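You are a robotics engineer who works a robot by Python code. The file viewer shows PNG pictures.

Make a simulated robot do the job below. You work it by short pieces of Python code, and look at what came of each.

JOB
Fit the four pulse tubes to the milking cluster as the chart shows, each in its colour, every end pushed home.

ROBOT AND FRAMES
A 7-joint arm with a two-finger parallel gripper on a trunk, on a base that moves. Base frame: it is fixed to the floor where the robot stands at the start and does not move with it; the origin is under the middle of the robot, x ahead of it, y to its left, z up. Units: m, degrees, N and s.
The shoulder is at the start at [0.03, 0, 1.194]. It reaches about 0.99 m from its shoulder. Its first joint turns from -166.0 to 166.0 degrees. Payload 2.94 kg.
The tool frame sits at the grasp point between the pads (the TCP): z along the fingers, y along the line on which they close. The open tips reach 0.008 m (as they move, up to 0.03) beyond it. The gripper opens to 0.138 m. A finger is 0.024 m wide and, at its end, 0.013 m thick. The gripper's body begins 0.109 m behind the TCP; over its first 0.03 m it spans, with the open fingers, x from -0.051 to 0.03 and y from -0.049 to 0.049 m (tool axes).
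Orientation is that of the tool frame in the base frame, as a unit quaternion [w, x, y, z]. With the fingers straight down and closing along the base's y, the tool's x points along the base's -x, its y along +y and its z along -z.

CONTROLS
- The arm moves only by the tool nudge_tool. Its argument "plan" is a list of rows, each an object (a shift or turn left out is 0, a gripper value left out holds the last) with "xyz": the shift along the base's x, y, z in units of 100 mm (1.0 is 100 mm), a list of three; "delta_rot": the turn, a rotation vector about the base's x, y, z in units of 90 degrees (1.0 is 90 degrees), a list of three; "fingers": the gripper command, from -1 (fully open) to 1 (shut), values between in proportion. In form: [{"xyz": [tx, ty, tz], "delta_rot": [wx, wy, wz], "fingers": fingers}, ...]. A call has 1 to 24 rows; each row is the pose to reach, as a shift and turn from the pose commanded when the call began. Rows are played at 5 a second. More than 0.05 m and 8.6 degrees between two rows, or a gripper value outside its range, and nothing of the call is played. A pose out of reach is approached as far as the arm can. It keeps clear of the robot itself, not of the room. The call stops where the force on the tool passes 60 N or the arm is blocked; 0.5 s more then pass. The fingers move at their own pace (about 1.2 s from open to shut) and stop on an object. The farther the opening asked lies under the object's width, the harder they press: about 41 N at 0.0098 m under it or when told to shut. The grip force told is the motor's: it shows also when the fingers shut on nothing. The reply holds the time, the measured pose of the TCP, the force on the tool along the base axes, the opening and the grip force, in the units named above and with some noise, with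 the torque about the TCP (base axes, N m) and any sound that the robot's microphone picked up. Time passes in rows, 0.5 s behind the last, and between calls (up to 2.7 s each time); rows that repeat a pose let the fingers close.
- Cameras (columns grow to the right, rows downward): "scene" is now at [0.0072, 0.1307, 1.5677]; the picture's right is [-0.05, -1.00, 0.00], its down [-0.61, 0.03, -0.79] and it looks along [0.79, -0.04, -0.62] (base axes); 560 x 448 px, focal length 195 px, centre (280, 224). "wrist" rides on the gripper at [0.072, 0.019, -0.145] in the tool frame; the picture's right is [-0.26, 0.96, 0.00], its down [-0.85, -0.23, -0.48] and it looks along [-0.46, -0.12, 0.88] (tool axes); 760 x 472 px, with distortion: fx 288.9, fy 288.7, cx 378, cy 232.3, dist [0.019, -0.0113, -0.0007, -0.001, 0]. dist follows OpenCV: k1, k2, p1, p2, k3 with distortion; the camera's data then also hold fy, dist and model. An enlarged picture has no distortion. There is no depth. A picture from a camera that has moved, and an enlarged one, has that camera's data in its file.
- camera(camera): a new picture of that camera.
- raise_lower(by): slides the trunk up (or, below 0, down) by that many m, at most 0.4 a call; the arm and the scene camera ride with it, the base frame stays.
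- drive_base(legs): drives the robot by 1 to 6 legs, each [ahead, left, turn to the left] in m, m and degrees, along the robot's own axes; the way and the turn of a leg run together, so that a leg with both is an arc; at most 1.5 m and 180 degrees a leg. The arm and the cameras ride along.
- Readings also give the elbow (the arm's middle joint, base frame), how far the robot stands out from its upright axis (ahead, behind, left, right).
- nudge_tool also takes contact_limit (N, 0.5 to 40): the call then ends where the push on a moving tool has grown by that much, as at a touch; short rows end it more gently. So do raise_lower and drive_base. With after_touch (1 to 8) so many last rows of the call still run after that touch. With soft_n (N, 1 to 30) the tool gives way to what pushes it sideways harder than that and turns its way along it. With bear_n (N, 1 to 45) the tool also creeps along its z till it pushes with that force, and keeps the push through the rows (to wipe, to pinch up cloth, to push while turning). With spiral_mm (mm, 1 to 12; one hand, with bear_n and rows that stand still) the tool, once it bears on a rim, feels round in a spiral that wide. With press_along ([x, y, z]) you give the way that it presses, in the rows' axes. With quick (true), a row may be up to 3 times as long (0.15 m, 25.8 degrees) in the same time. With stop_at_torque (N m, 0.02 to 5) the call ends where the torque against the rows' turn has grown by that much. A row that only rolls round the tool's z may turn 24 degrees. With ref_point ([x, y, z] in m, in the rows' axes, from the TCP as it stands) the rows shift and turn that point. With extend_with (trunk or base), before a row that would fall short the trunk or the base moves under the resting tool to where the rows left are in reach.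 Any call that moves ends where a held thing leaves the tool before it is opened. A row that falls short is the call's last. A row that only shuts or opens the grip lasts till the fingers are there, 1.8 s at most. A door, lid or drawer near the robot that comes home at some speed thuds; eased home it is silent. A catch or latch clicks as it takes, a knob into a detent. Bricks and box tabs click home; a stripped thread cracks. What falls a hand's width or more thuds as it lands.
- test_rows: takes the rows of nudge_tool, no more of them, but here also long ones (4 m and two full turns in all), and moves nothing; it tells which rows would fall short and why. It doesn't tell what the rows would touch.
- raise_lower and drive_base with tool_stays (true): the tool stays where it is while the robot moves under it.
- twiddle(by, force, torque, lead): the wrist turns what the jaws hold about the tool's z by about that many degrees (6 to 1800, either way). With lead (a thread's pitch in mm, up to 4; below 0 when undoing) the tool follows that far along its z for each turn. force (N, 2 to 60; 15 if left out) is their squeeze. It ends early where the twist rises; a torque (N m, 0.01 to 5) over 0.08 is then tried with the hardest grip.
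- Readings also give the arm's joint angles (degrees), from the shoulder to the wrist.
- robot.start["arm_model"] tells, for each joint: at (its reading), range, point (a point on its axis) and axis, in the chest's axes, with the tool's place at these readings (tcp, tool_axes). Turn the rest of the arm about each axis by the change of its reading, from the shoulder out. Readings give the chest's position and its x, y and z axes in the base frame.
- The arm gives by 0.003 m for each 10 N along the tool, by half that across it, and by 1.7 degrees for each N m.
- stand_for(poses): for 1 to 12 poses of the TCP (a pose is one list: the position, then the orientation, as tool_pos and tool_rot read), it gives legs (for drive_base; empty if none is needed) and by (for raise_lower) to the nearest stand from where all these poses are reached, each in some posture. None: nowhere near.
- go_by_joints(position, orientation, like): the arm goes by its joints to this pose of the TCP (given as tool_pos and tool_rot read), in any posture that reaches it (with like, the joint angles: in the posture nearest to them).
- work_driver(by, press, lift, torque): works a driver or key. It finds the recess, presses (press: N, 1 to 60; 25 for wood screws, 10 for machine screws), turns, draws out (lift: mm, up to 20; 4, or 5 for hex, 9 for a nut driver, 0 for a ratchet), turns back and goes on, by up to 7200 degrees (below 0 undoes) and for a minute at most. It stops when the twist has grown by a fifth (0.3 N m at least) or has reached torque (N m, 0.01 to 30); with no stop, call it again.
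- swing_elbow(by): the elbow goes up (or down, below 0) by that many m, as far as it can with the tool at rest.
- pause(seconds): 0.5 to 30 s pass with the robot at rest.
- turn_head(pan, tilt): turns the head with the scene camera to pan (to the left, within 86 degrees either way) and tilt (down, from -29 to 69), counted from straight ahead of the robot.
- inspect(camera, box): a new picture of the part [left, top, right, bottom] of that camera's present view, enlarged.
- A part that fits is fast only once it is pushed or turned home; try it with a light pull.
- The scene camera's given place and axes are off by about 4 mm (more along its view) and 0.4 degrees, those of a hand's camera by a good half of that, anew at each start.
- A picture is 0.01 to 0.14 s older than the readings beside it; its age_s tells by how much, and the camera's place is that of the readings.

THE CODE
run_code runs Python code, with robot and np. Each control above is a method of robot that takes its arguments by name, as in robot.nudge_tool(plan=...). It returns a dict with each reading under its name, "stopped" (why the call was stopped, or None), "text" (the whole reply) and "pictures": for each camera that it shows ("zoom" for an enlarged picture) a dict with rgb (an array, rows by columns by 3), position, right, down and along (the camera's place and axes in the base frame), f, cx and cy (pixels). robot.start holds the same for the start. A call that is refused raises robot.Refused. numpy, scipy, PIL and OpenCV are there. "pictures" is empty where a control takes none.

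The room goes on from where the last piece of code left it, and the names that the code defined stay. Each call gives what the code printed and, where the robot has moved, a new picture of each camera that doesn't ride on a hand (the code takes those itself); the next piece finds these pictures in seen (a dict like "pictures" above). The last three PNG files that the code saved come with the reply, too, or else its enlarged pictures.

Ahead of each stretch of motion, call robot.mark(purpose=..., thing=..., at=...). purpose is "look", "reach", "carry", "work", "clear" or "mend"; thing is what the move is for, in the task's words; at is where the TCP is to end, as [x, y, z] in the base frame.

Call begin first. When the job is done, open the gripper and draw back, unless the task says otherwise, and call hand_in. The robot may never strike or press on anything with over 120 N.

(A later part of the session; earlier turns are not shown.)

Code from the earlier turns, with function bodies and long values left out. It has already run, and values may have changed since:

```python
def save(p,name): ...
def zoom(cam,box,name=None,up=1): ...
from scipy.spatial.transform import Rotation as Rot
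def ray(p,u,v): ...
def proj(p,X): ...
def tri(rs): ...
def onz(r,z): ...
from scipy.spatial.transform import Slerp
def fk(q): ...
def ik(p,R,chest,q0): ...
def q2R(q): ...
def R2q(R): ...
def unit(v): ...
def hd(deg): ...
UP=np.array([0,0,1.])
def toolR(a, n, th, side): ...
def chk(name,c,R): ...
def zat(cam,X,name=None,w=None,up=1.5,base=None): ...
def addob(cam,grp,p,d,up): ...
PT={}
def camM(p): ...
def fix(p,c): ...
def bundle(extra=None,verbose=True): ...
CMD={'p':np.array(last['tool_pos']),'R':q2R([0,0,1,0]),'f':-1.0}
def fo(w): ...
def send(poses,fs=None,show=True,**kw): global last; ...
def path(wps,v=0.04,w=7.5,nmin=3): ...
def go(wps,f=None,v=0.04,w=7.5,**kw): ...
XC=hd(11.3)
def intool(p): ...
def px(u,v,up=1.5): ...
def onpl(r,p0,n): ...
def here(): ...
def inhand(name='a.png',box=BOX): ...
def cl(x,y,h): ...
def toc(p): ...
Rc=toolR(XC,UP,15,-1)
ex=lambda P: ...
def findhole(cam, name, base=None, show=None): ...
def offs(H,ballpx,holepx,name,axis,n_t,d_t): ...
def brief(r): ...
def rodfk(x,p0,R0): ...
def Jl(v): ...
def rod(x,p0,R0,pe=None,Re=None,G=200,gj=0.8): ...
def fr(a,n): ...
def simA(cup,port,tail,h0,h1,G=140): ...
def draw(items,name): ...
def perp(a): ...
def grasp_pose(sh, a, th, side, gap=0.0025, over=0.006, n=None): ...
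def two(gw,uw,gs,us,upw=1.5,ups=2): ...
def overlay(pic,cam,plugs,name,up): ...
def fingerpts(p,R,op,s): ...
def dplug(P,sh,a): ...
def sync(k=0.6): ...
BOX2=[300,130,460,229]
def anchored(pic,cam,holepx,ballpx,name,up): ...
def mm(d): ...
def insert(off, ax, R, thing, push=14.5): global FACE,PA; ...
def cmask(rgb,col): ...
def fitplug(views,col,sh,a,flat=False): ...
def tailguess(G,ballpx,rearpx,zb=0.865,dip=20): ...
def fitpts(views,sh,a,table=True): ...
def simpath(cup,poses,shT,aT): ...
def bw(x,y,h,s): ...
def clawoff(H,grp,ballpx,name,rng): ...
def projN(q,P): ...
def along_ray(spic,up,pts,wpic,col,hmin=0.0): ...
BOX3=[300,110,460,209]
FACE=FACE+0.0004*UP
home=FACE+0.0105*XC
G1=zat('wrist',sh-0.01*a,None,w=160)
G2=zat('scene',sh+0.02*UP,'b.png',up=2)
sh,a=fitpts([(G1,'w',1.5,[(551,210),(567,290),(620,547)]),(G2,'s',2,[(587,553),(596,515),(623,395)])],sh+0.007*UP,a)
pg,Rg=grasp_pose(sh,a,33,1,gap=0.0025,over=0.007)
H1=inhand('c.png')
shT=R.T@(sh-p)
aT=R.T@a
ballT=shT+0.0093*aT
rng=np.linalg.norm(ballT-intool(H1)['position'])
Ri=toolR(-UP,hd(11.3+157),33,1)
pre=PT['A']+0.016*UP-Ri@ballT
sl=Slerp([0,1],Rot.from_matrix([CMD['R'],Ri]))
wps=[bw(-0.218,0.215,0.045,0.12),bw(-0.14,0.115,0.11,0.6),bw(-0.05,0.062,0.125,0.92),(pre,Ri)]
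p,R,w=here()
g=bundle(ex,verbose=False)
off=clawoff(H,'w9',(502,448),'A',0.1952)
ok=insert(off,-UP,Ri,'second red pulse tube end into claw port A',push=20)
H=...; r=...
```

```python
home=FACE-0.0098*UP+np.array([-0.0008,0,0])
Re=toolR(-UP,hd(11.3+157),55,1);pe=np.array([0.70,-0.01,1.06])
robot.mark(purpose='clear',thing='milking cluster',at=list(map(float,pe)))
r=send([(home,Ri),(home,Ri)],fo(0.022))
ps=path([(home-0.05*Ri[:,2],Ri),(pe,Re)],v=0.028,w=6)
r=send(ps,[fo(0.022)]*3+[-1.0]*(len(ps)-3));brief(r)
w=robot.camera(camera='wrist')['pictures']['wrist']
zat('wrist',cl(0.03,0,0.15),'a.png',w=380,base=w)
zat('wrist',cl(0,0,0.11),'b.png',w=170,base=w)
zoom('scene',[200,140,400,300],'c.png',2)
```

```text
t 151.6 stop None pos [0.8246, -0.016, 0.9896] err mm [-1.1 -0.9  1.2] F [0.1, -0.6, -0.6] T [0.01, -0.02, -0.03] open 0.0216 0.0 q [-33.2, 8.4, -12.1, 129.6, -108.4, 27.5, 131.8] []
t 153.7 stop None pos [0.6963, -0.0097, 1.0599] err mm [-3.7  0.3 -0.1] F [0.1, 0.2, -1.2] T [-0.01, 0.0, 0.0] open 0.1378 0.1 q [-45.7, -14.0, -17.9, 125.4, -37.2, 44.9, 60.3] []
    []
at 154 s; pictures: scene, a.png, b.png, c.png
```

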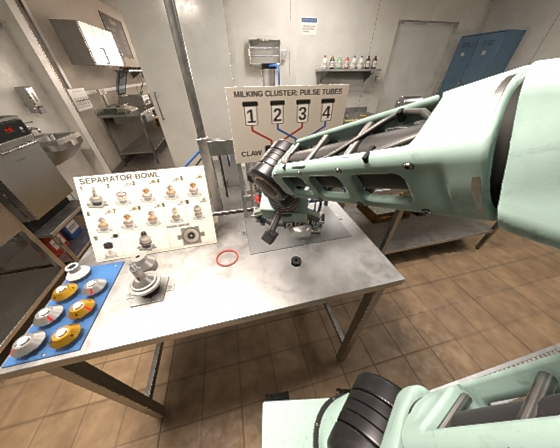

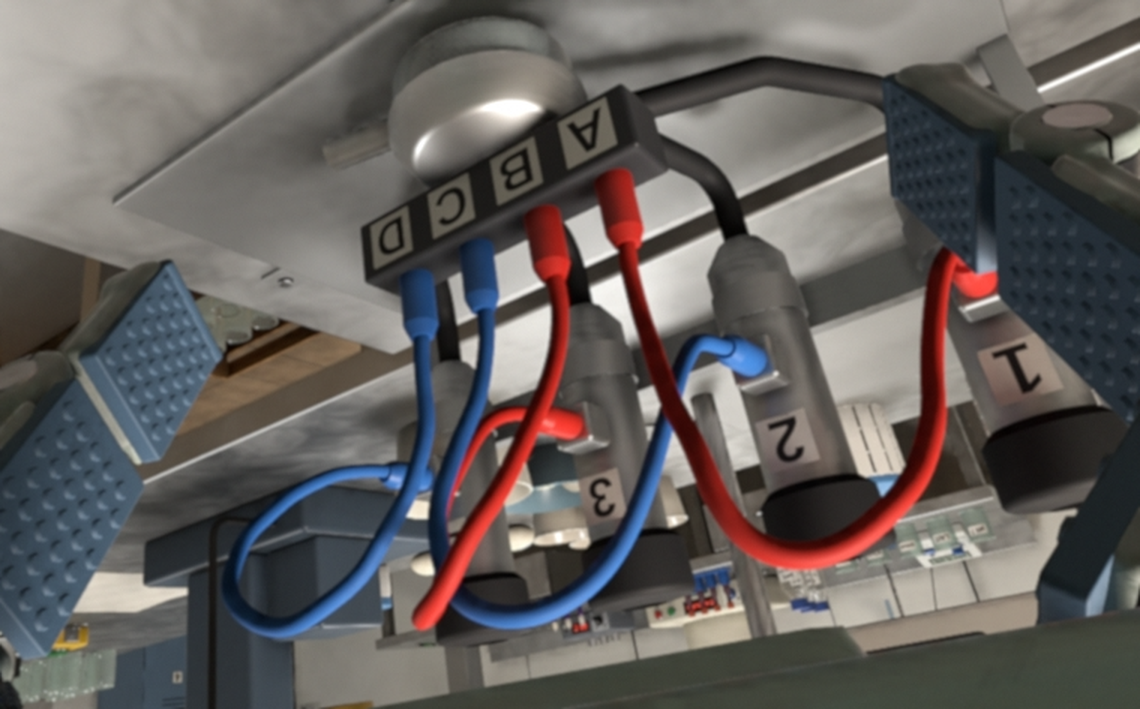

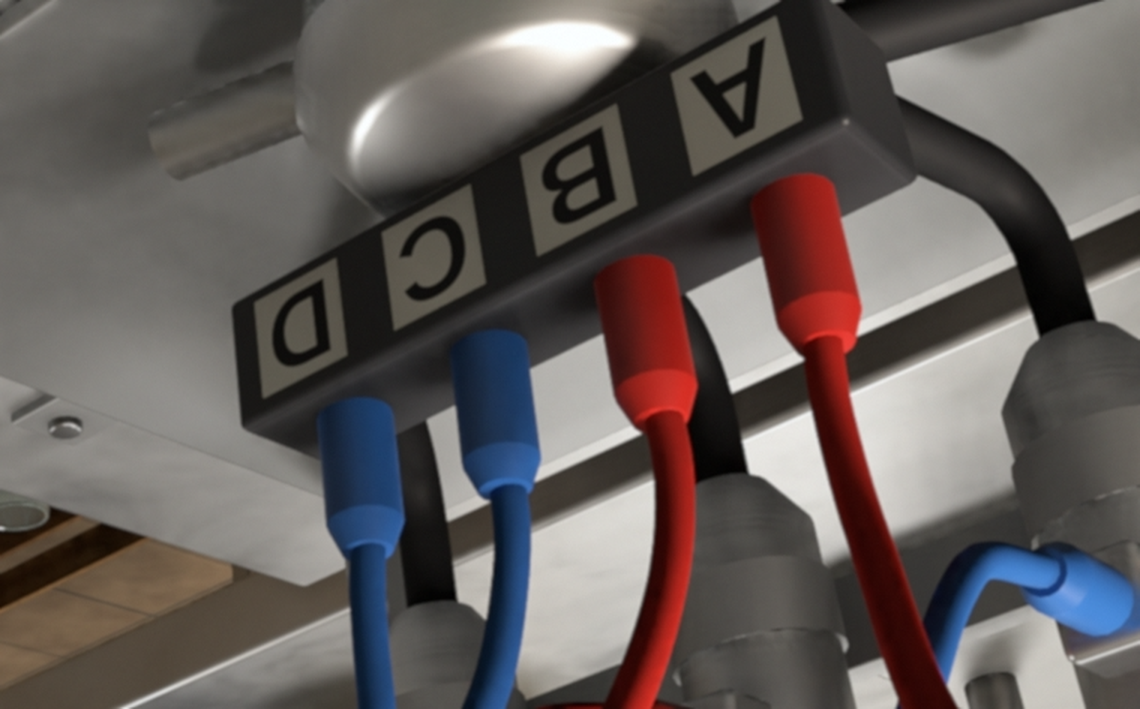

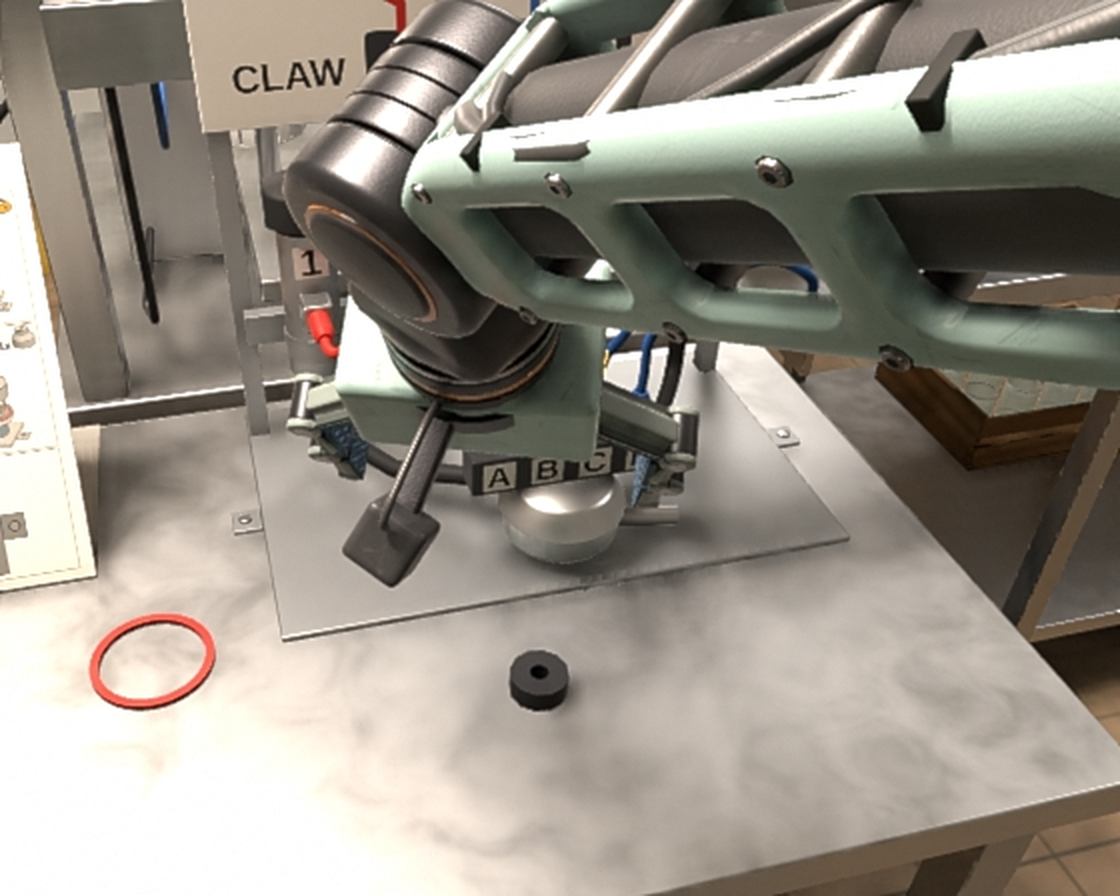

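```python
z=zat('wrist',cl(0,0,0.11),None,w=140,base=w);overlay(z,'w',[(PT[k],-UP) for k in 'ABCD'],'a.png',1.5)
z=zat('wrist',cl(0.095,-0.04,0.15),None,w=160,base=w);overlay(z,'w',[(PT[k],XC) for k in '234'],'b.png',1.5)
z=zat('scene',PT['1'],None,w=40);overlay(z,'s',[(PT['1'],XC)],'c.png',1)
z=zoom('scene',[200,140,400,300]);print(onz(ray(fix(z,'s'),*px(538,672,2)),PT['nut'][2])-PT['nut'])
```

```text
[-0.0001  0.0009  0.    ]
at 154 s; pictures: a.png, b.png, c.png
```

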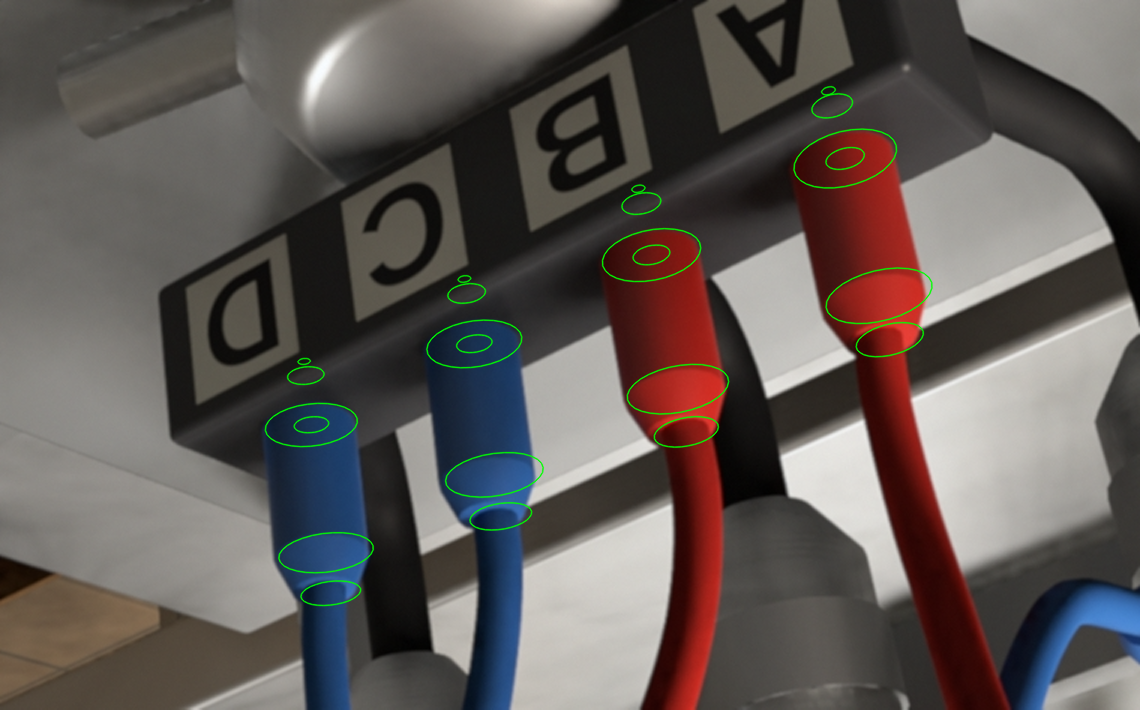

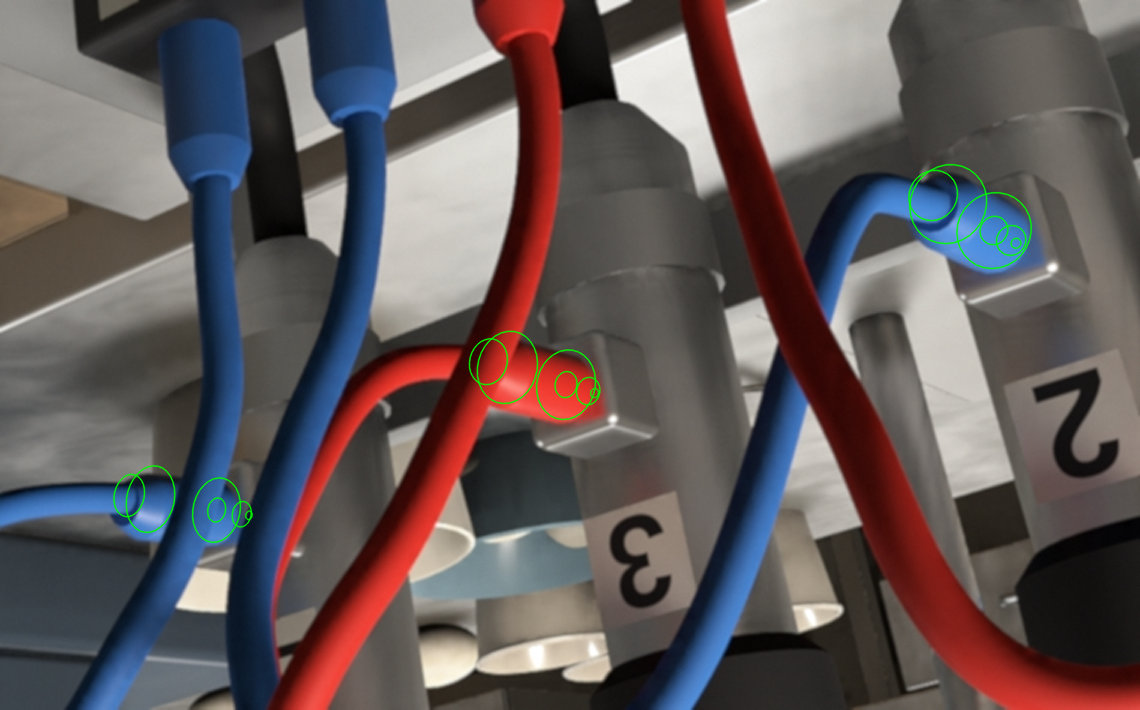

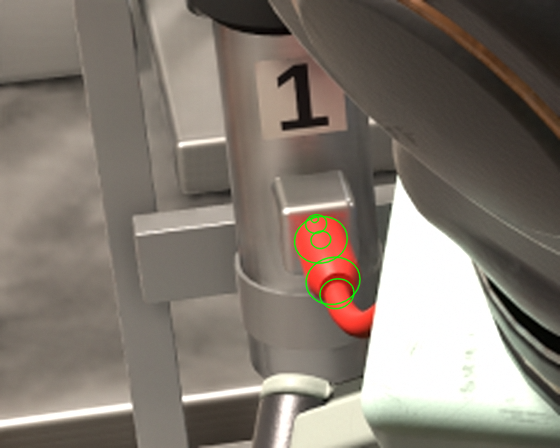

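Request:
hand_in()

```text
Handed in.
```

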